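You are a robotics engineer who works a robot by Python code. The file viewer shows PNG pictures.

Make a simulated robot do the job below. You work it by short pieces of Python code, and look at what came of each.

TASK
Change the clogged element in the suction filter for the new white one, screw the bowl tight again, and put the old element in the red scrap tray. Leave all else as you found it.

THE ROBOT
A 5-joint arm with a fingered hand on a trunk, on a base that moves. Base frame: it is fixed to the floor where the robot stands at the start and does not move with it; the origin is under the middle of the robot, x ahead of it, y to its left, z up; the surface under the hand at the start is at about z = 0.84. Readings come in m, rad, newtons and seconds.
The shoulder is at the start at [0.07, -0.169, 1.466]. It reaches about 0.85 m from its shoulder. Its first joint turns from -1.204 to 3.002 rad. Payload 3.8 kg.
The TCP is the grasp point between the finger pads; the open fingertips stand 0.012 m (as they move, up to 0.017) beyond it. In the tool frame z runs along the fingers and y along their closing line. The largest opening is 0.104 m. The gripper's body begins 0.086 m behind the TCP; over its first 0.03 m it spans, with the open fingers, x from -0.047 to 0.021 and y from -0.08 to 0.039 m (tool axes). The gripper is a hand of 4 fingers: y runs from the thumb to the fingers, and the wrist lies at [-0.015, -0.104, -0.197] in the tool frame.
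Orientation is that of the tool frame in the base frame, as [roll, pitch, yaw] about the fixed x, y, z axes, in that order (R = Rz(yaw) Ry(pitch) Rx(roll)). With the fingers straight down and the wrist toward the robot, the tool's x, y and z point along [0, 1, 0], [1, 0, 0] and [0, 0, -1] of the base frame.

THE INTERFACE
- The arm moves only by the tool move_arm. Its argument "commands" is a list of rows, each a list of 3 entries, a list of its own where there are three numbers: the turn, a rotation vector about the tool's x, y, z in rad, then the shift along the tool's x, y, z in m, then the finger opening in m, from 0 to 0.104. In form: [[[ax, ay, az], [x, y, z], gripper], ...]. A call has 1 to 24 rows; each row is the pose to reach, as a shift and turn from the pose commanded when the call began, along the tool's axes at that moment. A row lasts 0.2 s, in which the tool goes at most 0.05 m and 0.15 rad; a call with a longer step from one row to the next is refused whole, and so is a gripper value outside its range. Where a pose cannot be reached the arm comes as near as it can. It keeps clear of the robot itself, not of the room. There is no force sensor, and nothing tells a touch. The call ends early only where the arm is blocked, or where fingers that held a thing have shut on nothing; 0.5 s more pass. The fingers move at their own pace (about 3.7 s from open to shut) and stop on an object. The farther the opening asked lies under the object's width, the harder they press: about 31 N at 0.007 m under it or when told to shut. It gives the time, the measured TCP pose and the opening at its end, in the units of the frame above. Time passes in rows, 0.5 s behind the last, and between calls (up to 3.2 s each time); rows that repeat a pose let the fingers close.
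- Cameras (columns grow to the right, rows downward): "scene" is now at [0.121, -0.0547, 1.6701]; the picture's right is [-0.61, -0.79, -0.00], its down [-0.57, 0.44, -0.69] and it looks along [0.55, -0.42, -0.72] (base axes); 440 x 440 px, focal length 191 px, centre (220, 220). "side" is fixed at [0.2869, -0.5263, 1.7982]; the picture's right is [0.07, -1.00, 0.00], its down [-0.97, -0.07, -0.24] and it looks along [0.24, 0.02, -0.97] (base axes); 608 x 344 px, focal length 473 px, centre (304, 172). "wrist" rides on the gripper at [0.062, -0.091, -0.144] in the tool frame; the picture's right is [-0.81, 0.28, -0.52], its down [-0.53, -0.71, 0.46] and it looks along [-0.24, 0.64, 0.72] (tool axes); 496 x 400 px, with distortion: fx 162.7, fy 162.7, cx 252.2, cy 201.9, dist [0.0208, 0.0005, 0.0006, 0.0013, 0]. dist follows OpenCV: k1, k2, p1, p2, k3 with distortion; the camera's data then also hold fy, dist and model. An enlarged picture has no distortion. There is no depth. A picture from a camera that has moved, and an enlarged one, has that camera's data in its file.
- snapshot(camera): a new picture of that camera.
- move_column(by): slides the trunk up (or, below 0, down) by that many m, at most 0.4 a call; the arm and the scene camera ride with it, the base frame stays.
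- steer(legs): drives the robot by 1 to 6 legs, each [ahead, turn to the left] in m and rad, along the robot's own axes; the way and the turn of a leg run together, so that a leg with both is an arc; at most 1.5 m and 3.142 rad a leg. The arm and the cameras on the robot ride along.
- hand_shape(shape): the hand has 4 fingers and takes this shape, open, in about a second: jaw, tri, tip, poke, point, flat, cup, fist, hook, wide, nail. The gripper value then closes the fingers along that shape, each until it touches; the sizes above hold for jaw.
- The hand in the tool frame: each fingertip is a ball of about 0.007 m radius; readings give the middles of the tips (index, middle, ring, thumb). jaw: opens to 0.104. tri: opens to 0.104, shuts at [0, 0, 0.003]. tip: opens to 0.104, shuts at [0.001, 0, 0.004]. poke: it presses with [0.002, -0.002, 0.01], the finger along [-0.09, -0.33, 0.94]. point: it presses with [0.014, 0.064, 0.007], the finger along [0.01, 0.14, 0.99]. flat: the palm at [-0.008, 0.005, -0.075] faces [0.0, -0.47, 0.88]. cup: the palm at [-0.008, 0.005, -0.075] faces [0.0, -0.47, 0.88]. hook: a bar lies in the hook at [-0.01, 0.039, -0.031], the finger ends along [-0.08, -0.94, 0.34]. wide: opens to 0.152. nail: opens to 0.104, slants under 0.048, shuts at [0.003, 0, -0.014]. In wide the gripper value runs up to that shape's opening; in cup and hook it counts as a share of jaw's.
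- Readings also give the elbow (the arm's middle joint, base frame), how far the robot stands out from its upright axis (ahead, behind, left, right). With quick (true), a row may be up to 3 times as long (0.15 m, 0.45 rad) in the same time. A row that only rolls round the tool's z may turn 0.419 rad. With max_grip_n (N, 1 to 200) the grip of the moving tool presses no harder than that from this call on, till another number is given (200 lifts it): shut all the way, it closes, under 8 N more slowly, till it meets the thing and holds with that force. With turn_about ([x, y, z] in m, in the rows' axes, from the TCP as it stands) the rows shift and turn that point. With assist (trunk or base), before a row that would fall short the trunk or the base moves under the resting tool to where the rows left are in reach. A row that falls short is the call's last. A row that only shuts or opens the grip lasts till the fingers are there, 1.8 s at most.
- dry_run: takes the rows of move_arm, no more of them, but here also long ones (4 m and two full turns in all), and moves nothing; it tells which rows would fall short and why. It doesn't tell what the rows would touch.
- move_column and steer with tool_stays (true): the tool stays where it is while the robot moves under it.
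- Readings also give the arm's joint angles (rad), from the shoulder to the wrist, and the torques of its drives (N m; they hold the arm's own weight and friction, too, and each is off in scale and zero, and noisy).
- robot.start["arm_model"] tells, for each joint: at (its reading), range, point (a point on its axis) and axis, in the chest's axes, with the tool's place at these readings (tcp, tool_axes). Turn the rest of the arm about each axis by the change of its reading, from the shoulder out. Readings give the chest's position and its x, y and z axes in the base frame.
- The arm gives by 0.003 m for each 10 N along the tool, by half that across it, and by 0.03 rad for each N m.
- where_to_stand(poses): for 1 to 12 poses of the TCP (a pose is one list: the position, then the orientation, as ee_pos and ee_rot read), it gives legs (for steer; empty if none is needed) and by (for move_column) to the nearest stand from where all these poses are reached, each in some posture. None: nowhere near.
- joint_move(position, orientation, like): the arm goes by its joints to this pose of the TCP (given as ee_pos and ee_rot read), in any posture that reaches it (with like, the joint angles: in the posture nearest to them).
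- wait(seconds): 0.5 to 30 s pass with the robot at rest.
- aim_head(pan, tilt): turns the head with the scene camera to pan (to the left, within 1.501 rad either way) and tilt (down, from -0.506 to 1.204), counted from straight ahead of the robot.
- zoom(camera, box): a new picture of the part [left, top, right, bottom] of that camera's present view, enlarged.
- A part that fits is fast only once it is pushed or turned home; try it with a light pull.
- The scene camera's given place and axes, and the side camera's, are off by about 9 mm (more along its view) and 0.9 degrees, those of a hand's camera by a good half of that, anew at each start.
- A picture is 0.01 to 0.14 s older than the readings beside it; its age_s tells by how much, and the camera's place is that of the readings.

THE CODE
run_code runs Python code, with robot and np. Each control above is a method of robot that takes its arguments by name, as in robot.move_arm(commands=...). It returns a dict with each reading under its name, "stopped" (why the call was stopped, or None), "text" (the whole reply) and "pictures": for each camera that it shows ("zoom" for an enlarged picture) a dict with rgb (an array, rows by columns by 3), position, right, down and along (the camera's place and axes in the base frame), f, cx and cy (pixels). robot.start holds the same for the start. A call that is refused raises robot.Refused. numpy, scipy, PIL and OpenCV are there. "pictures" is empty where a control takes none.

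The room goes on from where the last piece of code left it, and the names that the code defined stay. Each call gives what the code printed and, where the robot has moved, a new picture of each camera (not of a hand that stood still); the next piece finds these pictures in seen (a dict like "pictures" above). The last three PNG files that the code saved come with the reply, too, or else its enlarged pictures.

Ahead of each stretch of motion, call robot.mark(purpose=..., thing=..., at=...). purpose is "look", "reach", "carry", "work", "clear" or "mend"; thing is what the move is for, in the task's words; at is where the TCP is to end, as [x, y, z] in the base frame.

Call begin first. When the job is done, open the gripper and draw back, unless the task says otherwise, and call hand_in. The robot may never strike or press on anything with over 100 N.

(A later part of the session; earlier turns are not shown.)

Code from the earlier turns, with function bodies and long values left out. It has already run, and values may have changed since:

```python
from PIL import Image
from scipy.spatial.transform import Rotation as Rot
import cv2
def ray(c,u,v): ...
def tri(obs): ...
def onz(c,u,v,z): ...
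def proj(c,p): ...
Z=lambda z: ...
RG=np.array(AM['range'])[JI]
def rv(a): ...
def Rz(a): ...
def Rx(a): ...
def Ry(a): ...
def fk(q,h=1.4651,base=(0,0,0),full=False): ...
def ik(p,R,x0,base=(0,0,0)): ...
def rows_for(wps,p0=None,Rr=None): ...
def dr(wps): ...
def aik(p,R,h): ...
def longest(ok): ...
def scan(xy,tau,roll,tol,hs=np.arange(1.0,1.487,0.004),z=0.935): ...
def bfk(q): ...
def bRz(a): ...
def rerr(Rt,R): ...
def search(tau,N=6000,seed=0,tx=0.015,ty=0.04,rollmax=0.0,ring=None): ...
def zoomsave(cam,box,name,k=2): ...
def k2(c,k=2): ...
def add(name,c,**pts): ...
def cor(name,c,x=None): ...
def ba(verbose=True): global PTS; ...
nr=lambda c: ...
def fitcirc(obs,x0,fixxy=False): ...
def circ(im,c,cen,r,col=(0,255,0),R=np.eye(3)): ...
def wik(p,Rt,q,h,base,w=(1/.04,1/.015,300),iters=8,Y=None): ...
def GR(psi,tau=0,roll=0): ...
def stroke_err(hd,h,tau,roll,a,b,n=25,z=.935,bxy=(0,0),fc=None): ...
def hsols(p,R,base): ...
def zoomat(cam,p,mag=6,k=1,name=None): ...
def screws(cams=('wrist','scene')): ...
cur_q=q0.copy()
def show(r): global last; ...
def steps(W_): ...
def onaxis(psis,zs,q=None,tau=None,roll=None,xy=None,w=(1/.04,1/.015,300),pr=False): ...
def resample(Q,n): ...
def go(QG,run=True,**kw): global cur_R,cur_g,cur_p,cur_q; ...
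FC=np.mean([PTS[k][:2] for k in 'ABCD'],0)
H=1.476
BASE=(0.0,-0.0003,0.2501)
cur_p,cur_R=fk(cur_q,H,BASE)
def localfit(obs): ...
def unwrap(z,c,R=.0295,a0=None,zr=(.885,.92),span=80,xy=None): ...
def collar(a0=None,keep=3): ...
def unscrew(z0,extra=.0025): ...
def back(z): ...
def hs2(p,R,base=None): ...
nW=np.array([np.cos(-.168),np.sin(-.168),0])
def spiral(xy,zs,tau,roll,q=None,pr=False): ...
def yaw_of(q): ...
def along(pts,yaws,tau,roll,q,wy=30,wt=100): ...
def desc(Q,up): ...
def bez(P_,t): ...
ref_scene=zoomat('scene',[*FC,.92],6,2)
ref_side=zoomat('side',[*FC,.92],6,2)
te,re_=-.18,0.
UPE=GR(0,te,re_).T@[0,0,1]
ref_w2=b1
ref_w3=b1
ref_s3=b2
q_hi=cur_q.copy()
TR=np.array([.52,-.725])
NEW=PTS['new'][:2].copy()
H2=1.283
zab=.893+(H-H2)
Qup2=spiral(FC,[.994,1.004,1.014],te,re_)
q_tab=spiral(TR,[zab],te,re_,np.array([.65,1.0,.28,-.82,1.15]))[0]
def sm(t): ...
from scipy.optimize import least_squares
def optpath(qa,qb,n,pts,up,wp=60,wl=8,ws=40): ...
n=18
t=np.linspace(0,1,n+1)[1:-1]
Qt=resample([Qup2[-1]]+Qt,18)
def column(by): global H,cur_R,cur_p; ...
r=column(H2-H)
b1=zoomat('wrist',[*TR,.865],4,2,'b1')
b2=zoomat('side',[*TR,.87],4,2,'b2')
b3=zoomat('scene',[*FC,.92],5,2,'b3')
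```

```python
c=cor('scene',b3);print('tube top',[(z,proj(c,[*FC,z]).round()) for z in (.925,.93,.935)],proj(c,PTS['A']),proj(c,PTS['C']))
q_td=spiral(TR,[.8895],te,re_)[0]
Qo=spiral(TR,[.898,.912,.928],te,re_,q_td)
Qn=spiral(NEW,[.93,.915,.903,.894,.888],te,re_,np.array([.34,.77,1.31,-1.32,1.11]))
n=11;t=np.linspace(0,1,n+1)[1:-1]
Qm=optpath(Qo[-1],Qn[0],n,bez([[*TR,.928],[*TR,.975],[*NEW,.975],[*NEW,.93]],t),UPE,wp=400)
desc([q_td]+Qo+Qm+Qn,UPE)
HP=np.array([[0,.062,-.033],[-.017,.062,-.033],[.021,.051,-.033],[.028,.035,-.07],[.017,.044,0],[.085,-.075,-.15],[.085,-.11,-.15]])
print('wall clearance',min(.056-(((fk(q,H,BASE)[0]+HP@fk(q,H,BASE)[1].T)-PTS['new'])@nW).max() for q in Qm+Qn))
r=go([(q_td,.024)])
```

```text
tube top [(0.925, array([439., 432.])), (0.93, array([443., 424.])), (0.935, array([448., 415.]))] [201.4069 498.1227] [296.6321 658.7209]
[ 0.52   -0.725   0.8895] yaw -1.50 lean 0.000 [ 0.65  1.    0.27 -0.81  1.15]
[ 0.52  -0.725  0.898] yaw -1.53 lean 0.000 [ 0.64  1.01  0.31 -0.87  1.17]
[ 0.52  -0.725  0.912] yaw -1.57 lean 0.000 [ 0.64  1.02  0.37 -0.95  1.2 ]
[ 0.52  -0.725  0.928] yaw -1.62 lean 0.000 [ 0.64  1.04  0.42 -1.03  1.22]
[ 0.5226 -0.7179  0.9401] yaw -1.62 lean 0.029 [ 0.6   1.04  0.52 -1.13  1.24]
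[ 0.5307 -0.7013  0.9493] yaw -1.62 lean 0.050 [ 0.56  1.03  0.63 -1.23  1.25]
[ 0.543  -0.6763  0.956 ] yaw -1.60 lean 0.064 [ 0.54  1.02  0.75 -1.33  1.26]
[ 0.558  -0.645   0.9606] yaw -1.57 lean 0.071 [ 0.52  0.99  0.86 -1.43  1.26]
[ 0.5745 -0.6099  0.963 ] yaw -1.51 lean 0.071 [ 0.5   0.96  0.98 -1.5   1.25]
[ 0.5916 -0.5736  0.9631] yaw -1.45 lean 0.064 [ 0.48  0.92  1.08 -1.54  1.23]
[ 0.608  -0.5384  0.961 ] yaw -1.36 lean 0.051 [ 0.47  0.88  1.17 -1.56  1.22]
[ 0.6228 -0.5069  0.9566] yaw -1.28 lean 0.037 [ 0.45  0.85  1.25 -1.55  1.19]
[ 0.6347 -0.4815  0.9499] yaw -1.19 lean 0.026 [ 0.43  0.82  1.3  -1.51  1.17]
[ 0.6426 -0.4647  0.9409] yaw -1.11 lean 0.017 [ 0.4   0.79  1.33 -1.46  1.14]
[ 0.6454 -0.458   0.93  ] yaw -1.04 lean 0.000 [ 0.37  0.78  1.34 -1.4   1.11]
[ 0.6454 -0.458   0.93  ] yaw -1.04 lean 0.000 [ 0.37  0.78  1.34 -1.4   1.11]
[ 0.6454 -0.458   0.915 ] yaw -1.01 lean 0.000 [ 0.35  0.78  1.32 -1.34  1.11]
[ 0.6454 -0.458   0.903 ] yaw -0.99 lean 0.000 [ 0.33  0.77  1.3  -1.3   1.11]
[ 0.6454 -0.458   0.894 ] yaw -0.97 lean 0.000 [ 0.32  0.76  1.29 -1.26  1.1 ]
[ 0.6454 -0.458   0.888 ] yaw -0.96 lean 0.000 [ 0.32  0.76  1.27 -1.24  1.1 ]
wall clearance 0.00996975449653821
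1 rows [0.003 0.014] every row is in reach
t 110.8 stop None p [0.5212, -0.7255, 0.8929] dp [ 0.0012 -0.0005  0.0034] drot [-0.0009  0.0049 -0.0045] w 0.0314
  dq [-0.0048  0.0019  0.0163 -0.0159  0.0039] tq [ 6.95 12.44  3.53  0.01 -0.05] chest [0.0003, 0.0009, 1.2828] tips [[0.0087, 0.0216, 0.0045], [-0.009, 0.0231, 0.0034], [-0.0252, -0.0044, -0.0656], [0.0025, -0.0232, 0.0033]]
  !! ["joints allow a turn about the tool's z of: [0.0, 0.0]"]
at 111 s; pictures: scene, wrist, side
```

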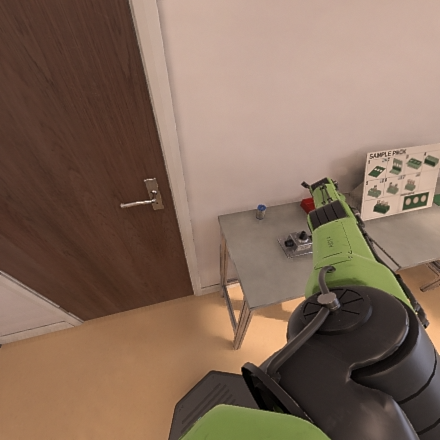

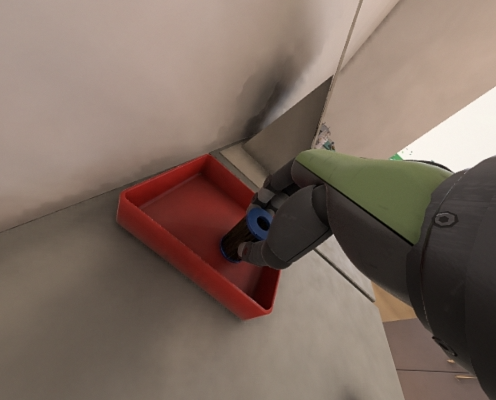

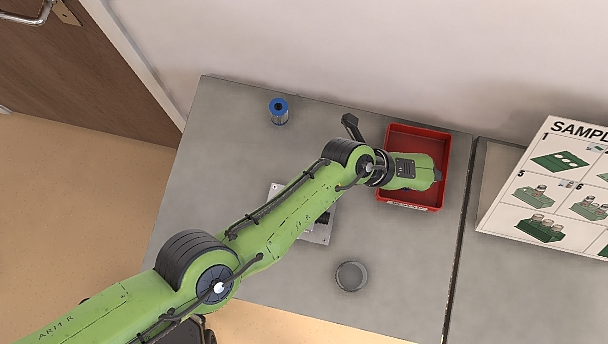

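```python
robot.mark(purpose='clear',thing='old element',at=[.52,-.725,.928])
r=go([(cur_q,.054)]+[(q,.054) for q in Qo])
robot.mark(purpose='reach',thing='new white element',at=[float(NEW[0]),float(NEW[1]),.888])
r=go([(q,.054) for q in Qm+Qn[1:]])
b1=zoomat('wrist',[*NEW,.871],4.5,2,'b1');b2=zoomat('side',[*TR,.87],4,2,'b2');b3=zoomat('scene',[*NEW,.89],6,2,'b3')
print(proj(cor('wrist',b1),PTS['new']),proj(cor('wrist',ref_w2),PTS['old']))
```

```text
4 rows [0.016 0.044] every row is in reach
t 113.5 stop None p [0.5213, -0.7253, 0.9279] dp [ 0.0013 -0.0003 -0.0001] drot [-0.0014  0.0041  0.0025] w 0.0539
  dq [-0.0001  0.0015  0.0041 -0.0034 -0.0048] tq [ 8.57 15.44  4.08  0.42  0.  ] chest [0.0007, 0.0003, 1.2827] tips [[0.0078, 0.0338, 0.0035], [-0.0095, 0.0341, 0.0033], [-0.0246, -0.0084, -0.0556], [-0.0002, -0.0351, 0.0029]]
  !! ["joints allow a turn about the tool's z of: [0.0, 0.0]"]
15 rows [0.04  0.093] every row is in reach
t 117.1 stop None p [0.646, -0.4583, 0.8876] dp [ 0.0006 -0.0003 -0.0004] drot [ 0.0003  0.0002 -0.0001] w 0.0539
  dq [ 0.0027 -0.     -0.0029  0.0008 -0.0045] tq [ 9.77 13.1   5.04  0.35  0.06] chest [0.0008, 0.0004, 1.2827] tips [[0.0078, 0.0338, 0.0035], [-0.0095, 0.0341, 0.0033], [-0.0246, -0.0084, -0.0556], [-0.0002, -0.0351, 0.0029]]
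  !! ["joints allow a turn about the tool's z of: [0.0, 0.0]"]
[644.2374 274.8239] [644.0054 269.9812]
at 117 s; pictures: scene, wrist, side, b1.png, b2.png, b3.png
```

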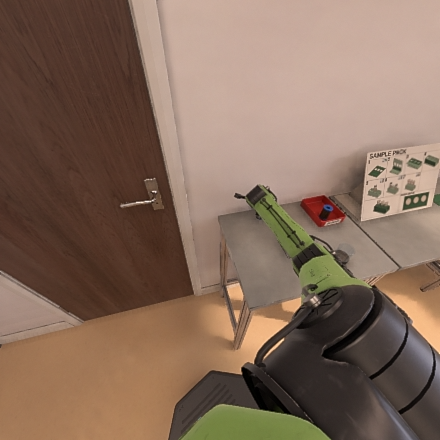

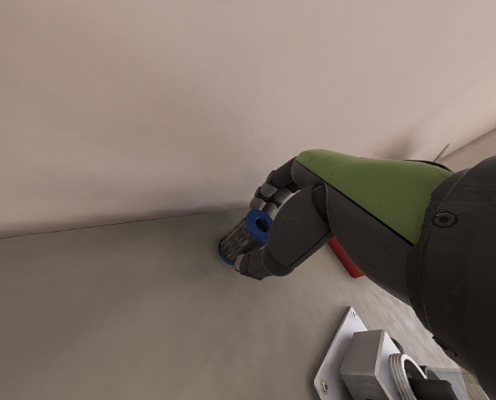

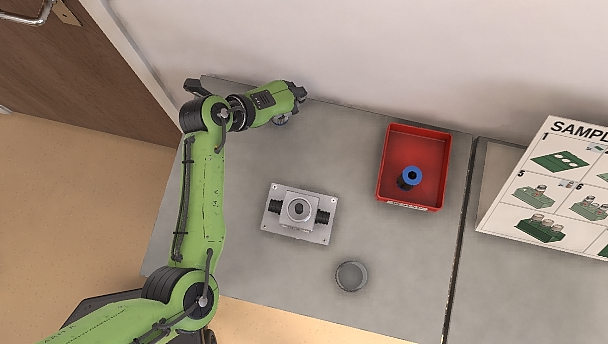

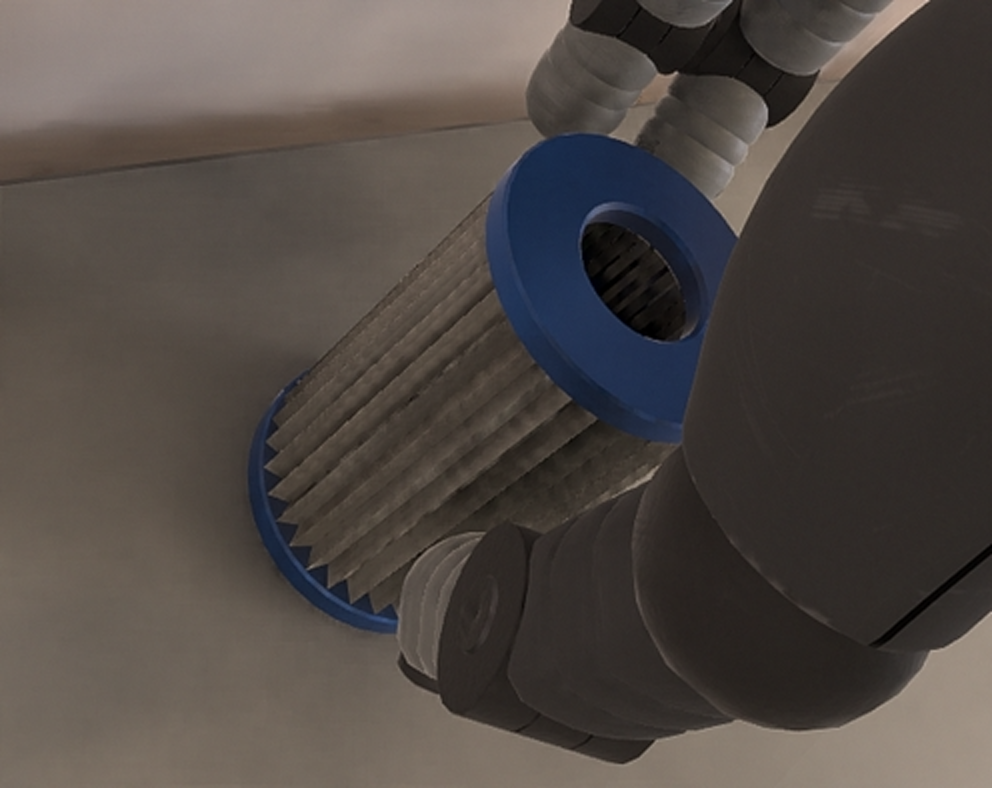

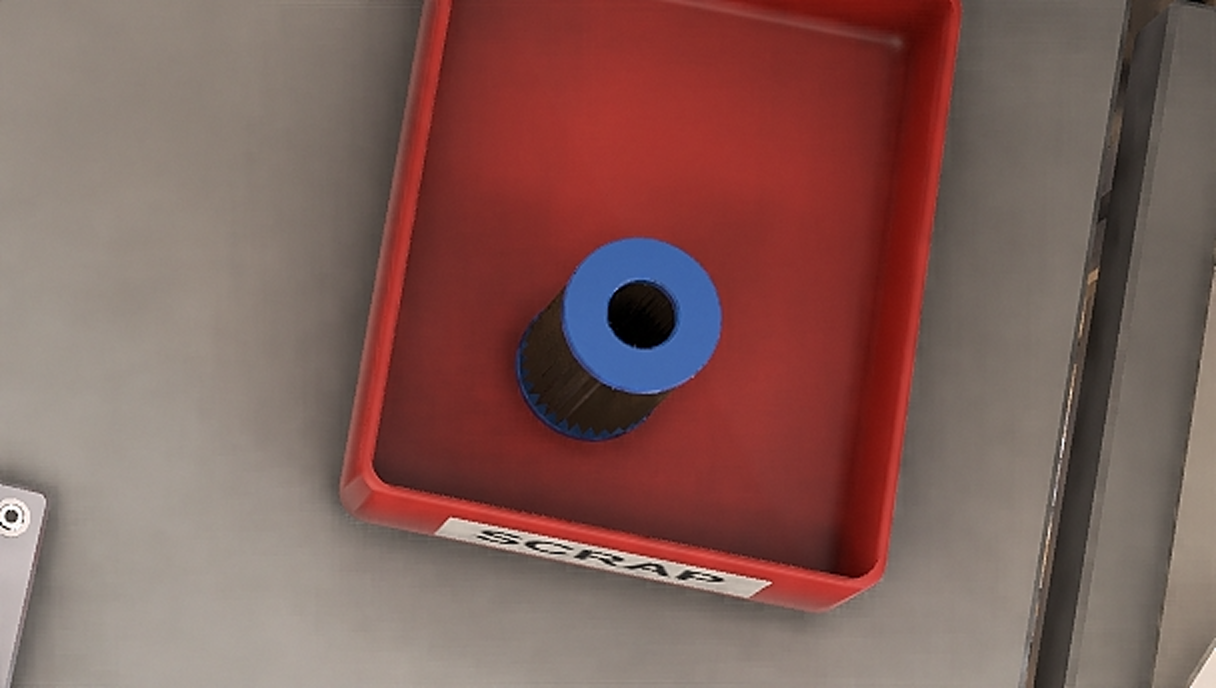

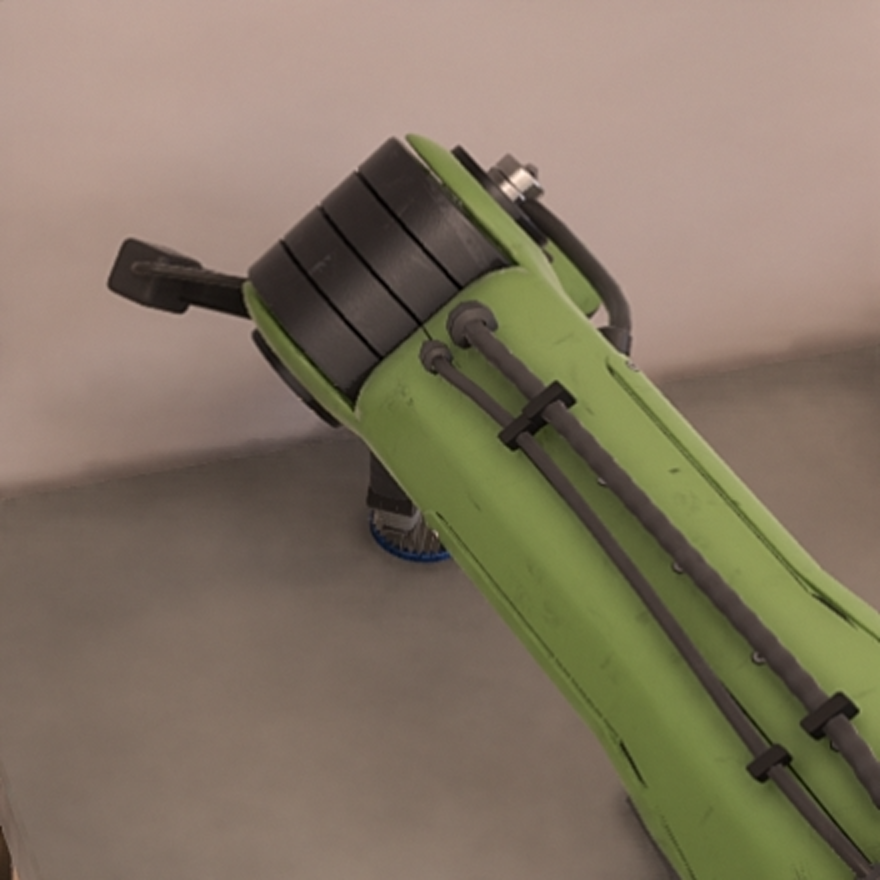

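```python
empty=zoomat('side',[*FC,.91],6,2,'empty')
robot.mark(purpose='carry',thing='new white element, onto the filter',at=[float(FC[0]),float(FC[1]),.937])
r=go([(cur_q,.024)])
assert .027<r['width']<.04
r=column(1.476-H)
n=13;t=np.linspace(0,1,n+1)[1:-1]
q_ab=spiral(FC,[.992],te,re_,q_hi)[0]
Qm=optpath(cur_q,q_ab,n,bez([cur_p,[.55,-.48,1.07],[*FC,1.03],[*FC,.992]],t),UPE,wp=200)
Qm=resample([cur_q]+Qm,12)+spiral(FC,[.982],te,re_,q_hi)
desc(Qm,UPE)
print('wall clearance',[round(.056-(((fk(q,H,BASE)[0]+HP@fk(q,H,BASE)[1].T)-PTS['new'])@nW).max(),3) for q in Qm])
b1=zoomat('wrist',cur_p+[0,0,-.02],4.5,2,'b1')
go([(q,.024) for q in Qm],run=False)
```

```text
1 rows [0. 0.] every row is in reach
t 118.8 stop None p [0.6458, -0.4584, 0.888] dp [ 0.0004 -0.0004  0.    ] drot [ 0.0003  0.0002 -0.0001] w 0.0316
  dq [ 0.0027 -0.     -0.0029 -0.0012 -0.0045] tq [10.24 11.54  4.44  0.35  0.03] chest [0.0006, 0.0004, 1.2827] tips [[0.0088, 0.0229, 0.0045], [-0.0098, 0.0224, 0.0022], [-0.0253, -0.0073, -0.0636], [0.0002, -0.0232, 0.0037]]
  !! ["joints allow a turn about the tool's z of: [0.0, 0.0]"]
t 121.6 stop None p [0.6467, -0.4596, 1.0786] dp [ 0.0013 -0.0016 -0.0024] drot [0.0006 0.0016 0.0009] w 0.0316
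  dq [ 0.0067 -0.     -0.0079  0.0028 -0.0065] tq [10.57 12.79  5.69  0.34 -0.03] chest [0.0001, -0.0, 1.4753] tips [[0.0088, 0.0229, 0.0045], [-0.0098, 0.0224, 0.0022], [-0.0251, -0.0039, -0.0663], [0.0002, -0.0232, 0.0037]]
[ 0.6331 -0.465   1.0771] yaw -0.87 lean 0.087 [ 0.17  0.82  1.38 -1.12  1.16]
[ 0.618  -0.4691  1.0741] yaw -0.76 lean 0.149 [ 0.01  0.89  1.46 -1.    1.22]
[ 0.6011 -0.4716  1.0713] yaw -0.63 lean 0.185 [-0.14  0.97  1.52 -0.88  1.29]
[ 0.5845 -0.4736  1.0687] yaw -0.49 lean 0.197 [-0.28  1.06  1.56 -0.75  1.34]
[ 0.5676 -0.4801  1.0634] yaw -0.36 lean 0.189 [-0.41  1.15  1.57 -0.62  1.4 ]
[ 0.553  -0.4808  1.0583] yaw -0.23 lean 0.167 [-0.53  1.25  1.56 -0.49  1.44]
[ 0.5379 -0.486   1.0512] yaw -0.12 lean 0.144 [-0.64  1.33  1.53 -0.35  1.48]
[ 0.5218 -0.491   1.0431] yaw -0.01 lean 0.129 [-0.74  1.4   1.48 -0.21  1.5 ]
[ 0.5023 -0.4964  1.0339] yaw 0.09 lean 0.132 [-0.82  1.45  1.41 -0.04  1.51]
[ 0.4777 -0.503   1.0241] yaw 0.18 lean 0.141 [-0.87  1.46  1.33  0.15  1.48]
[ 0.4539 -0.5094  1.0126] yaw 0.24 lean 0.113 [-0.86  1.39  1.25  0.31  1.39]
[ 0.4406 -0.5128  0.992 ] yaw 0.25 lean 0.000 [-0.75  1.22  1.16  0.42  1.22]
[ 0.4406 -0.5128  0.982 ] yaw 0.18 lean 0.000 [-0.73  1.19  1.18  0.34  1.24]
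wall clearance [np.float64(0.023), np.float64(0.037), np.float64(0.053), np.float64(0.069), np.float64(0.082), np.float64(0.094), np.float64(0.105), np.float64(0.116), np.float64(0.131), np.float64(0.152), np.float64(0.175), np.float64(0.192), np.float64(0.191)]
13 rows [0.027 0.132] every row is in reach
at 122 s; pictures: scene, wrist, side, empty.png, b1.png
```

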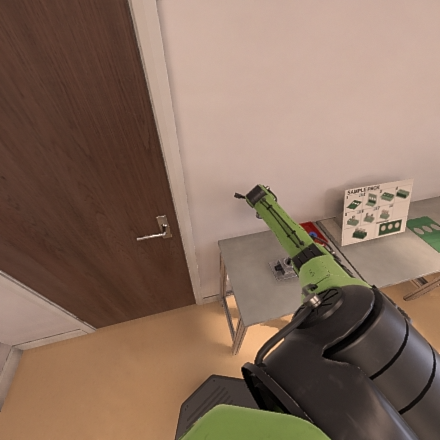

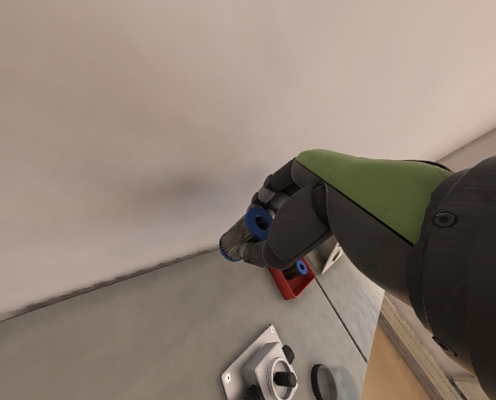

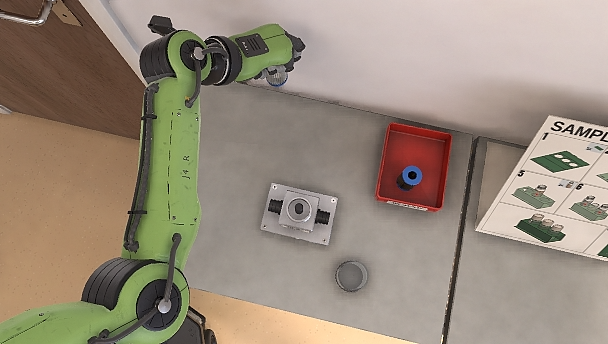

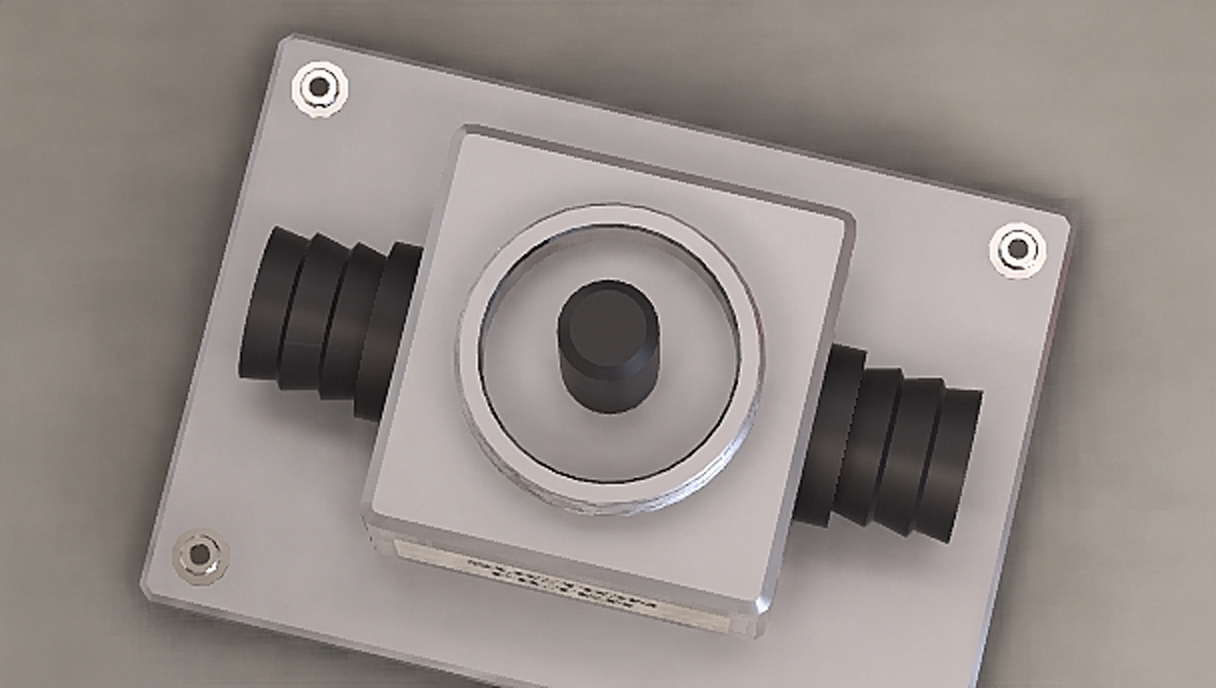

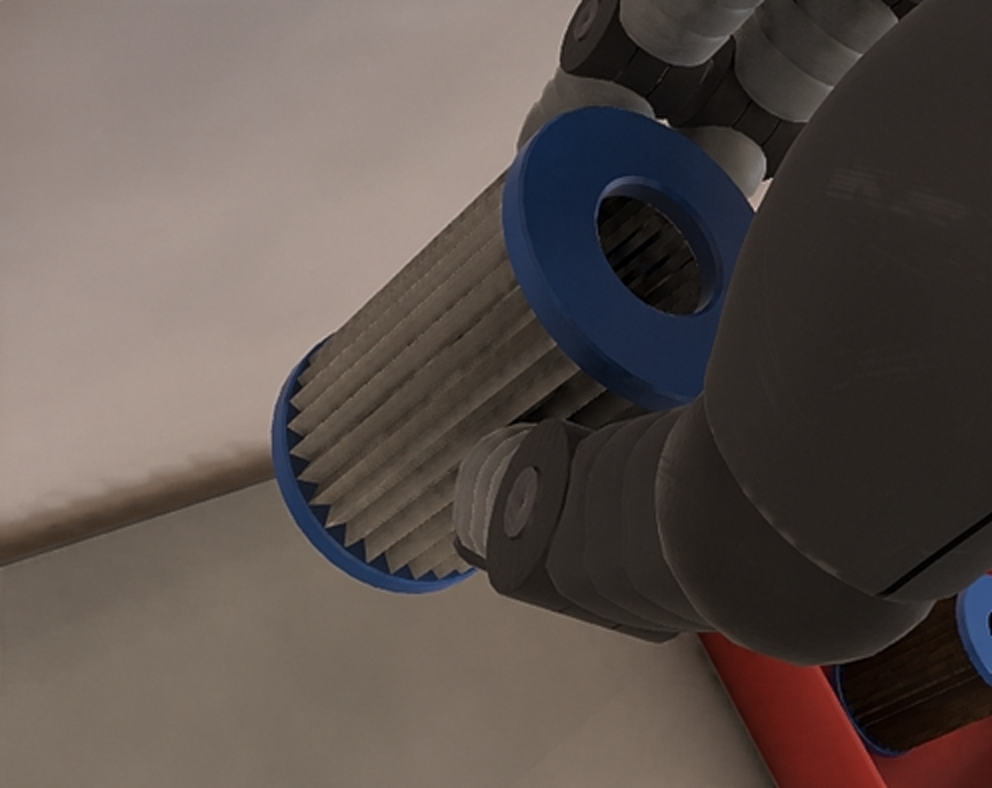

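```python
r=go([(q,.024) for q in Qm])
so=screws();xw,rs=localfit(so[:4]);print(rs.round(1));xs_,rs=localfit(so[4:]);print(rs.round(1))
b1=zoomat('wrist',[*FC,.945],4.5,2);b2=zoomat('scene',[*FC,.94],6,4)
cw,csn=cor('wrist',b1,xw),cor('scene',b2,xs_)
def overlay(z,c,rings,name,crop=None):
    im=z['rgb'].copy()
    for cen,rad in rings: circ(im,c,cen,rad)
    Image.fromarray(im if crop is None else im[crop[1]:crop[3],crop[0]:crop[2]]).save(name+'.png')
rings=[([*FC,.9963],.0185),([*FC,.9963],.0083),([*FC,.934],.0188),([*FC,.9024],.0205)]
overlay(b1,cw,rings,'b1');overlay(b2,csn,rings,'b2',(580,560,1220,1200))
```

```text
13 rows [0.027 0.132] every row is in reach
t 124.6 stop None p [0.4428, -0.5128, 0.9821] dp [0.0022 0.     0.0001] drot [ 0.0013 -0.0014 -0.0026] w 0.031
  dq [ 0.0042 -0.0005 -0.0003 -0.0001  0.0005] tq [ 0.48 13.16  0.24  0.19  0.06] chest [0.0005, 0.0007, 1.4755] tips [[0.0086, 0.0224, 0.0033], [-0.0098, 0.0224, 0.0022], [-0.0251, -0.0039, -0.0663], [0.0002, -0.0232, 0.0037]]
  !! ["joints allow a turn about the tool's z of: [0.0, 0.0]"]
[ 0.7  0.1  0.3 -0.8 -0.5  0.8 -0.3 -0.1]
[ 0.6  0.3 -2.7 -4.8 -0.3 -0.3  0.2  0.2]
at 125 s; pictures: scene, wrist, side, screws.png, b1.png, b2.png
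```

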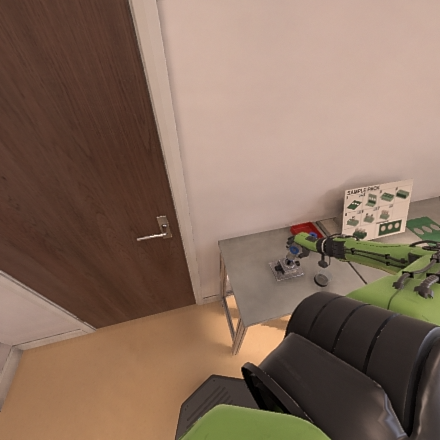

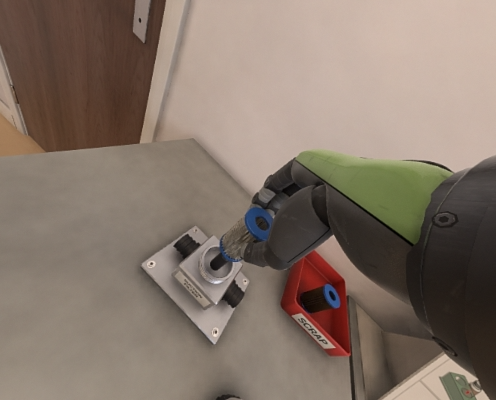

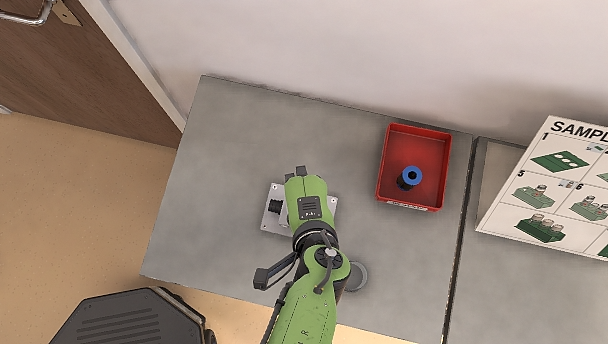

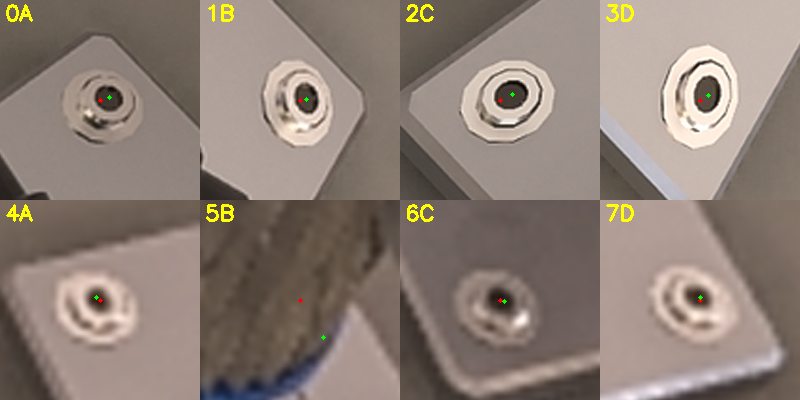

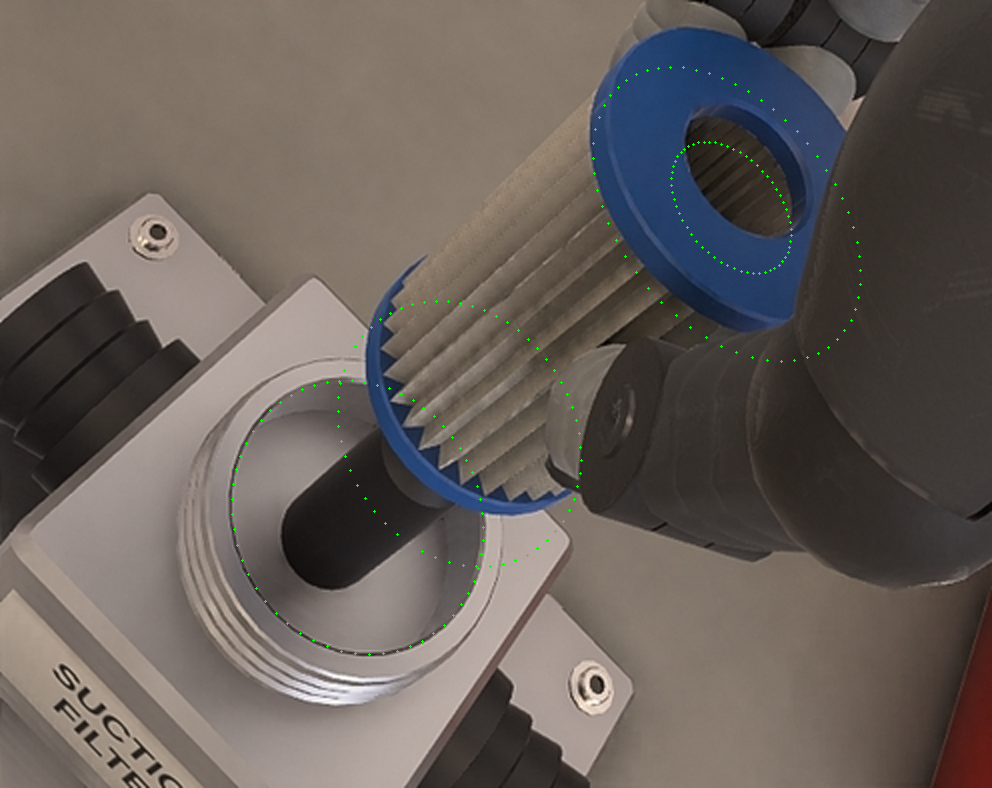

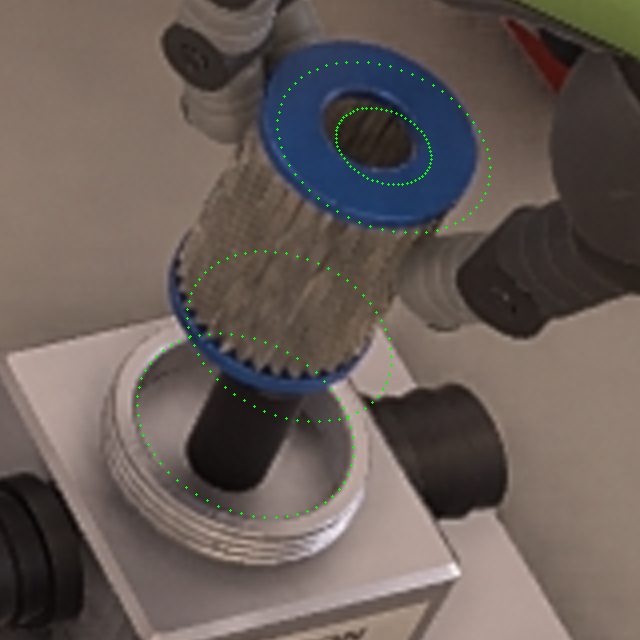

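```python
from scipy.spatial import ConvexHull
def bluepts(z):
    a=cv2.GaussianBlur(z['rgb'],(0,0),1).astype(float);m=((a[...,2]-a[...,0])>.18*(a[...,2]+a[...,0]))&(a[...,2]>35)
    cs_,_=cv2.findContours(m.astype('u1'),cv2.RETR_EXTERNAL,cv2.CHAIN_APPROX_NONE);return [c[:,0]+.5 for c in cs_ if len(c)>150]
AA=np.linspace(0,2*np.pi,90,endpoint=False)
def cap(cen,Rm,z0,z1,R=.0189):
    ring=np.c_[np.cos(AA),np.sin(AA),0*AA];e=np.array([0,0,1.])
    return cen+np.vstack([ring*(R-.0005)+e*z0,ring*R+e*(z0+.0005),ring*R+e*(z1-.0005),ring*(R-.0005)+e*z1])@Rm.T
def sd(c,P3,pts):
    eq=ConvexHull(proj(c,P3)).equations;return (pts@eq[:,:2].T+eq[:,2]).max(1)
def fit_el(views,x0):
    def res(x):
        Rm=rv(np.r_[x[3:5],0]);r=[]
        for c,top,bot in views:
            k=np.linalg.norm(x[:3]-c['position'])/c['f']*1000
            r+=list(sd(c,cap(x[:3],Rm,x[5]-.0035,x[5],x[6]),np.array(top,float))*k)+list(sd(c,cap(x[:3],Rm,0,.0035,x[6]),np.array(bot,float))*k)
        return np.r_[r,(x[5]-.0625)*200,(x[6]-.0189)*1000]
    s=least_squares(res,x0,x_scale=[.001]*3+[.02]*2+[.001]*2);cov=np.sqrt(np.diag(np.linalg.inv(s.jac.T@s.jac)))*.2
    print('fit',s.x,'+-',cov,'res',s.fun.round(1));return s.x
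def snap(z,pts):
    allp=np.vstack(bluepts(z));return [allp[np.linalg.norm(allp-p,axis=1).argmin()] for p in pts]
o=np.array([580,560])
V1=(cw,snap(b1,[(590,135),(605,80),(640,42),(690,28),(740,40),(800,82),(835,130),(605,205),(650,273),(700,315),(760,331)]),snap(b1,[(400,278),(372,320),(366,360),(385,425),(420,470),(470,505),(520,514),(560,503)]))
V2=(csn,snap(b2,np.array([(259,115),(275,65),(340,40),(400,50),(455,92),(477,150),(455,208),(390,229),(330,212),(280,168)])+o),snap(b2,np.array([(175,250),(168,285),(190,340),(240,380),(295,394),(345,377)])+o))
xe=fit_el([V1,V2],np.r_[FC,.935,0,0,.0625,.0189]);Re=rv(np.r_[xe[3:5],0]);print('bottom off',xe[:2]-FC,'top',xe[:3]+Re[:,2]*xe[5]-[*FC,0])
print('cam corr',cw['position']-cor('wrist',b1)['position'])
```

```text
fit [ 0.4465 -0.5119  0.9367 -0.016  -0.0509  0.063   0.0185] +- [0.0002 0.0001 0.0003 0.0023 0.0027 0.0003 0.    ] res [-0.5 -0.6 -0.3  0.1  0.4  0.4  0.3 -0.1  0.1  0.3 -0.1  0.3  0.  -0.4 -0.3 -0.2 -0.1 -0.1  0.1  0.   0.6 -0.5 -0.2 -0.1  0.  -0.1  0.4  0.3  0.4 -0.6 -0.4  0.1  1.   0.7 -0.5  0.1 -0.4]
bottom off [0.0059 0.0009] top [0.0027 0.0019 0.9997]
cam corr [-0.0008  0.0005 -0.0001]
at 125 s; pictures: none, as the robot has not moved
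```

```python
from scipy.ndimage import map_coordinates,gaussian_filter1d
def findscrew(z,cam,n):
    c=cor(cam,z);u,v=proj(c,PTS[n]);sc=z['f']/((PTS[n]-c['position'])@c['along'])*0.001
    g=z['rgb'].astype(float).mean(2);d=1.3*cv2.GaussianBlur(g,(0,0),2.6*sc)-cv2.GaussianBlur(g,(0,0),.9*sc)
    yy,xx=np.mgrid[:g.shape[0],:g.shape[1]];j,i=np.unravel_index(np.where(np.hypot(xx-u,yy-v)<5*sc,d,-1e3).argmax(),d.shape)
    for it in range(3):
        m=np.hypot(xx-i,yy-j)<2.0*sc;lo=g[m].min();w=np.clip(lo+35-g,0,20)*m;i,j=(w*xx).sum()/w.sum(),(w*yy).sum()/w.sum()
    return (cam,nr(z),n,i+.5,j+.5)
def edges(z,c,P3,sel,rng_mm=1.2,n=70):
    uv=proj(c,P3);hl=uv[ConvexHull(uv).vertices];hl=np.vstack([hl,hl[:1]]);s=np.r_[0,np.cumsum(np.linalg.norm(np.diff(hl,axis=0),axis=1))]
    t=np.linspace(0,s[-1],n,endpoint=False);p=np.c_[np.interp(t,s,hl[:,0]),np.interp(t,s,hl[:,1])];cen=p.mean(0)
    tg=np.roll(p,-1,0)-np.roll(p,1,0);nm=np.c_[tg[:,1],-tg[:,0]];nm/=np.linalg.norm(nm,axis=1)[:,None];nm*=np.sign(((p-cen)*nm).sum(1))[:,None]
    sc=c['f']/np.linalg.norm(P3[0]-c['position'])*.001;k=np.arange(-rng_mm*sc-6,rng_mm*sc+6,.25);red=cv2.GaussianBlur(z['rgb'][...,0].astype(float),(0,0),1.2);out=[]
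    for a,b in zip(p,nm):
        ang=np.degrees(np.arctan2(-(a-cen)[1],(a-cen)[0]))%360
        if not any(lo<=ang<=hi for lo,hi in sel): continue
        L=a+k[:,None]*b;v=gaussian_filter1d(map_coordinates(red,[L[:,1]-.5,L[:,0]-.5],order=1),4,order=1);v[:24]=v[-24:]=0;i=v.argmax()
        if v[i]>.7: out.append(L[i])
    return np.array(out).reshape(-1,2)
def autofit(views,x0,prior,draw=None):
    x=np.array(x0,float)
    for it in range(3):
        Rm=rv(np.r_[x[3:5],0]);E=[(c,edges(z,c,cap(x[:3],Rm,x[5]-.0035,x[5],x[6]),st),edges(z,c,cap(x[:3],Rm,0,.0035,x[6]),sb)) for z,c,st,sb in views]
        def res(x):
            Rm=rv(np.r_[x[3:5],0]);r=[]
            for c,top,bot in E:
                k=np.linalg.norm(x[:3]-c['position'])/c['f']*1000/.15
                if len(top): r+=list(sd(c,cap(x[:3],Rm,x[5]-.0035,x[5],x[6]),top)*k)
                if len(bot): r+=list(sd(c,cap(x[:3],Rm,0,.0035,x[6]),bot)*k)
            return np.r_[r,np.tile((x-x0)/prior,9)/3]
        s=least_squares(res,x,x_scale=[.001]*3+[.02]*2+[.001]*2,loss='soft_l1');x=s.x
    print('off',(x[:2]-FC)*1000,'z',x[2].round(4),'lean',x[3:5],'L,R',(x[5:]*1000).round(2),'top',((x[:3]+rv(np.r_[x[3:5],0])[:,2]*x[5]-[*FC,0])*1000).round(1),'rms',np.sqrt(np.median(s.fun[:-63]**2)).round(2))
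    if draw:
        for i,((z,c,_,_),(_,t_,b_)) in enumerate(zip(views,E)):
            im=z['rgb'].copy();A=np.vstack([t_,b_])
            for u,v in A: cv2.circle(im,(int(u),int(v)),2,(255,255,0),-1)
            lo=np.maximum(A.min(0).astype(int)-40,0);hi=A.max(0).astype(int)+40;Image.fromarray(im[lo[1]:hi[1],lo[0]:hi[0]]).save(f'{draw}{i}.png')
    return x
def lc(z,cam,ns):
    x,rs=localfit([findscrew(z,cam,n) for n in ns]);return cor(cam,z,x)
ALL=[(0,360)];xs0=np.r_[FC,.8892,0,0,.0625,.0187];pr=np.array([.01,.01,.01,1e-4,1e-4,1e-5,.002])
print('seated old');autofit([(ref_scene,lc(ref_scene,'scene','ACD'),[(0,200)],[]),(ref_side,lc(ref_side,'side','ABC'),[(0,180)],[]),(ref_w2,lc(ref_w2,'wrist','A'),[(40,270)],[])],xs0,pr)
autofit([(ref_scene,lc(ref_scene,'scene','ACD'),[(0,200)],[]),(ref_w2,lc(ref_w2,'wrist','A'),[(40,270)],[])],xs0,pr)
ob=[findscrew(zoomat('wrist',PTS[n],5.8,2),'wrist',n) for n in 'ABCD'];xw,rs=localfit(ob);print(rs.round(1));cw=cor('wrist',b1,xw);csn=lc(b2,'scene','ACD')
pr2=np.array([.01,.01,.01,.1,.1,.002,.002])
print('new');xe2=autofit([(b1,cw,[(40,280)],[(125,300)]),(b2,csn,[(0,330)],[(160,310)])],xe,pr2,'fit')
print('old lifted');autofit([(ref_w3,lc(ref_w3,'wrist','AB'),[(40,180)],[(125,300)]),(ref_s3,lc(ref_s3,'scene','ACD'),[(0,170)],[(160,310)])],xe+[-.002,0,0,0,.02,0,0],pr2)
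```

```text
seated old
off [-0.0743 -0.2076] z 0.8893 lean [-0. -0.] L,R [62.5  18.73] top [ -0.1  -0.2 951.8] rms 0.96
off [ 0.6728 -0.7666] z 0.8886 lean [-0. -0.] L,R [62.5  18.62] top [  0.7  -0.8 951.1] rms 0.91
[ 2.5  1.4  1.8 -0.4 -0.4  6.  -0.4 -0.2]
new
off [5.1343 1.7279] z 0.9385 lean [ 0.0018 -0.0446] L,R [60.74 19.07] top [  2.4   1.6 999.2] rms 1.13
old lifted
off [ 3.8096 -1.0831] z 0.9408 lean [ 0.     -0.0609] L,R [57.94 19.38] top [  0.3  -1.1 998.6] rms 1.45
at 125 s; pictures: fit0.png, fit1.png
```

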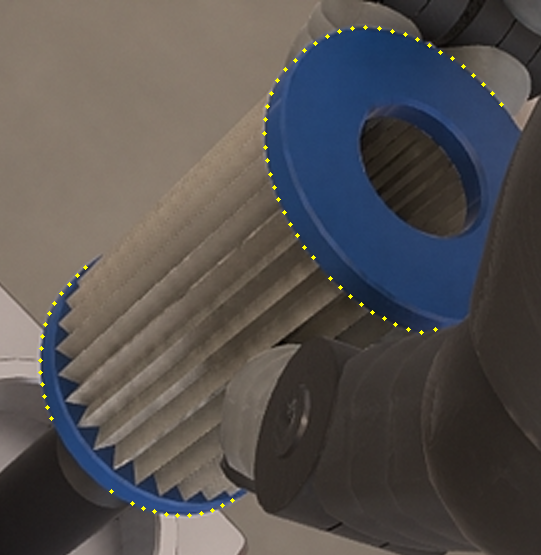

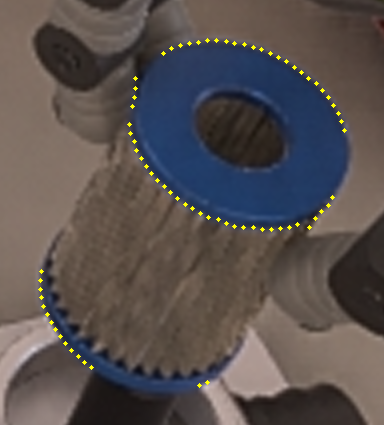

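```python
xw,rs=localfit(so[:4]);cw=cor('wrist',b1,xw)
pr3=np.array([.01,.01,.01,.1,.1,.0001,.00003])
xe3=autofit([(b1,cw,[(40,280)],[(125,300)]),(b2,csn,[(0,300)],[(160,310)])],np.r_[xe[:5],.0622,.01873],pr3)
xe_=(xe3+xe)/2;xe_[:2]=(xe3[:2]+xe[:2]+xe2[:2])/3
Re=rv(np.r_[xe_[3:5],0]);foot_t=cur_R.T@(xe_[:3]-cur_p);up_t=cur_R.T@Re[:,2];print(foot_t,up_t)
def tr_of(up):
    s=least_squares(lambda x:GR(0,*x).T@[0,0,1]-up,[-.15,0]);return s.x
def place(footz,q=None,xy=None):
    xy=FC if xy is None else xy;t_,r_=tr_of(up_t);q=cur_q if q is None else q;out=[]
    for z in footz:
        for it in range(4):
            p=np.r_[xy,z]-fk(q,H,BASE)[1]@foot_t
            q,e,_=wik(p,GR(yaw_of(q),t_,r_),q,H,BASE,w=(100,100,8),iters=20)
        p=np.r_[xy,z]-fk(q,H,BASE)[1]@foot_t;q,e,_=wik(p,fk(q,H,BASE)[1],q,H,BASE,w=(100,100,100))
        out.append(q)
    return out
print(tr_of(up_t));desc(place([.933,.928,.92,.91,.9,.895,.889,.885]),up_t)
```

```text
off [5.9175 1.0861] z 0.9375 lean [-0.0105 -0.0523] L,R [62.26 18.74] top [  2.7   1.7 999.7] rms 1.11
[ 0.0002 -0.0023  0.0452] [ 0.0222  0.1312 -0.9911]
[-0.1316  0.0224]
[ 0.437  -0.5143  0.9781] yaw 0.06 lean 0.000 [-0.76  1.21  1.23  0.22  1.35]
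[ 0.437  -0.5141  0.9731] yaw 0.01 lean 0.000 [-0.74  1.19  1.24  0.17  1.37]
[ 0.4369 -0.5138  0.9651] yaw -0.07 lean 0.000 [-0.72  1.16  1.27  0.08  1.39]
[ 0.4368 -0.5134  0.9551] yaw -0.18 lean 0.000 [-0.69  1.11  1.3  -0.04  1.42]
[ 0.4367 -0.5129  0.9451] yaw -0.31 lean 0.000 [-0.65  1.06  1.32 -0.17  1.46]
[ 0.4367 -0.5126  0.9401] yaw -0.38 lean 0.000 [-0.63  1.04  1.33 -0.24  1.47]
[ 0.4368 -0.5123  0.9341] yaw -0.45 lean 0.001 [-0.6   1.    1.34 -0.31  1.48]
[ 0.4368 -0.5122  0.9301] yaw -0.49 lean 0.001 [-0.58  0.98  1.33 -0.35  1.48]
at 125 s; pictures: none, as the robot has not moved
```

```python
r=go([(q,.024) for q in place([.9335,.9295])])
def elcheck(z0,sw=[(125,300)],ss=[(160,310)]):
    global b1,b2,cw,csn
    so=screws();xw,rs=localfit(so[:4]);print(rs.round(1))
    b1=zoomat('wrist',[*FC,z0+.018],4.5,2);b2=zoomat('scene',[*FC,.94],6,4);cw=cor('wrist',b1,xw);csn=cor('scene',b2,localfit(so[4:])[0])
    rings=[([*FC,z0+.0623],.0183),([*FC,z0+.0623],.0083),([*FC,z0],.0186),([*FC,.9024],.0205)]
    overlay(b1,cw,rings,'b1');overlay(b2,csn,rings,'b2',(580,560,1220,1200))
    return autofit([(b1,cw,[(40,280)],sw),(b2,csn,[(0,140),(190,300)],ss)],np.r_[FC,z0,0,0,.0622,.01873],pr3)
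xe4=elcheck(.9295)
```

```text
2 rows [0.005 0.12 ] every row is in reach
t 125.4 stop None p [0.4388, -0.5155, 0.9746] dp [ 0.0018 -0.0014  0.    ] drot [-0.0012 -0.001  -0.0047] w 0.0315
  dq [ 0.0013  0.0007 -0.0025 -0.0022  0.0013] tq [ 0.24 12.89  0.47  0.19  0.07] chest [0.0006, -0.0001, 1.4773] tips [[0.0086, 0.0224, 0.0033], [-0.0082, 0.0223, 0.0027], [-0.0251, -0.0039, -0.0663], [-0.0005, -0.0225, 0.0017]]
  !! ["joints allow a turn about the tool's z of: [0.0, 0.0]"]
[ 0.4  0.3  0.2 -0.5 -0.   0.4 -0.4 -0.2]
off [-2.4981  0.0788] z 0.9302 lean [0.0231 0.0079] L,R [62.34 18.69] top [ -2.   -1.4 992.5] rms 1.69
at 125 s; pictures: scene, wrist, side, screws.png, b1.png, b2.png
```

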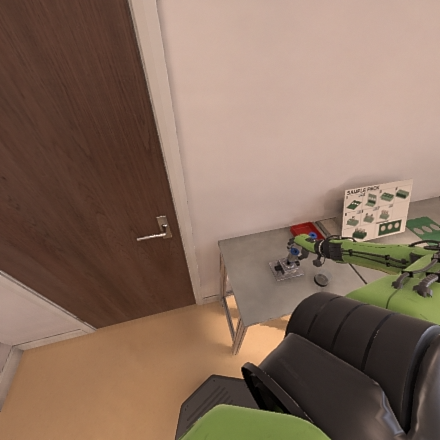

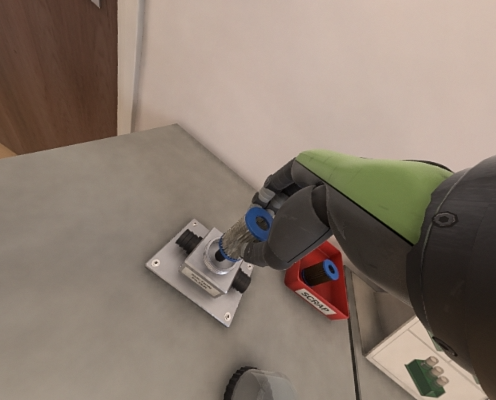

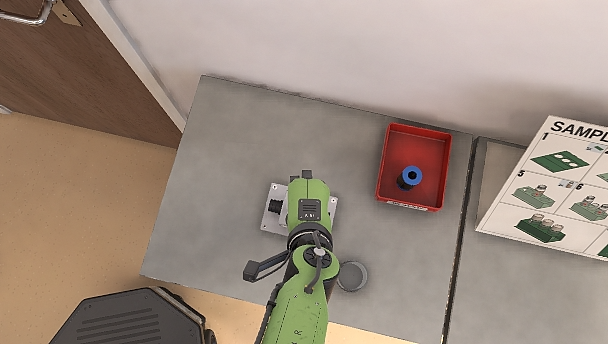

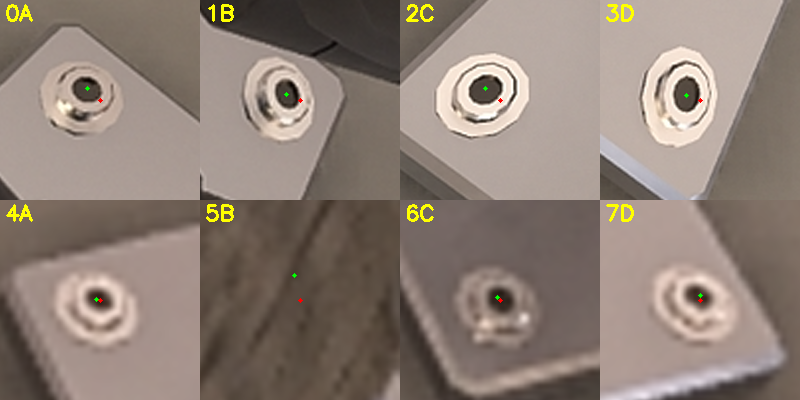

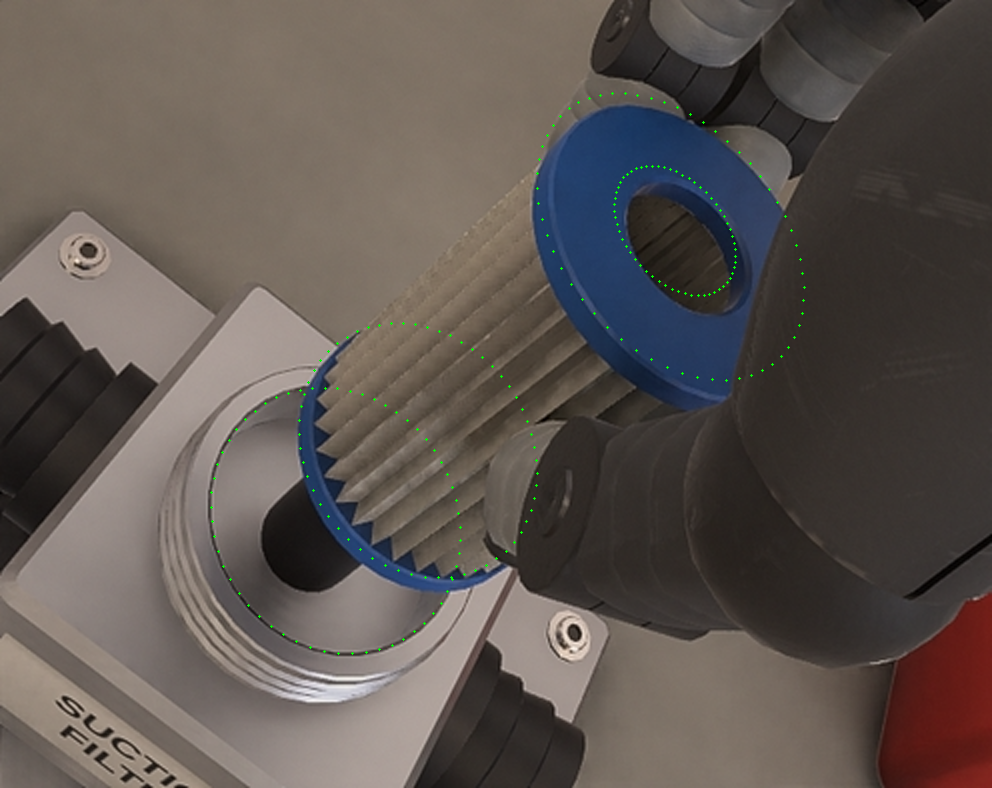

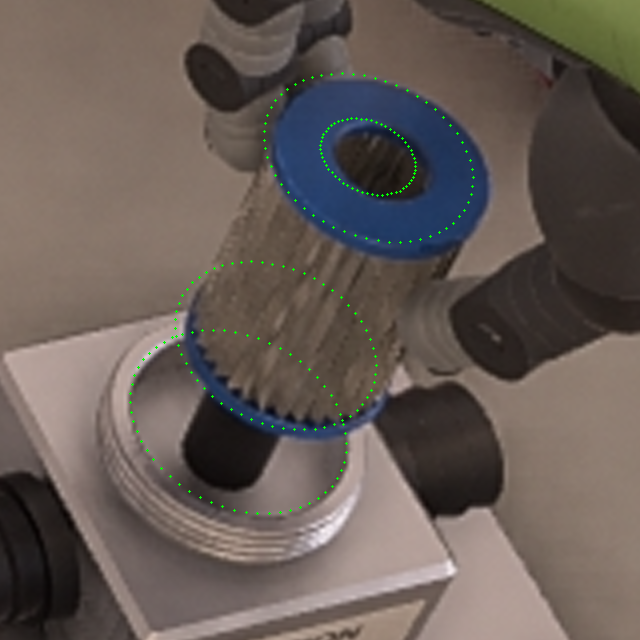

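```python
xe4=elcheck(.9295)
def tcp_from_cam(c):
    """tool pose that follows from the calibrated wrist camera"""
    c0=cor('wrist',robot.start['pictures']['wrist']);Rs=Rot.from_euler('xyz',robot.start['ee_rot']).as_matrix()
    Mt=Rs.T@np.array([c0['right'],c0['down'],c0['along']]).T;pt=Rs.T@(c0['position']-robot.start['ee_pos'])
    R=np.array([c['right'],c['down'],c['along']]).T@Mt.T;return c['position']-R@pt,R
for c in (cw,cor('wrist',b1)):
    p,R=tcp_from_cam(c);print(p-cur_p,Rot.from_matrix(R@cur_R.T).as_rotvec())
print(b1['age_s'])
```

```text
[ 0.4  0.3  0.2 -0.5 -0.   0.4 -0.4 -0.2]
off [-2.5086  0.0752] z 0.9302 lean [0.0233 0.0084] L,R [62.32 18.69] top [ -2.   -1.4 992.5] rms 1.61
[ 0.0017 -0.0012 -0.0005] [-0.0053 -0.0005  0.    ]
[0.0016 0.0002 0.0001] [-0.0006 -0.0004 -0.0018]
0.049
at 125 s; pictures: screws.png, b1.png, b2.png
```

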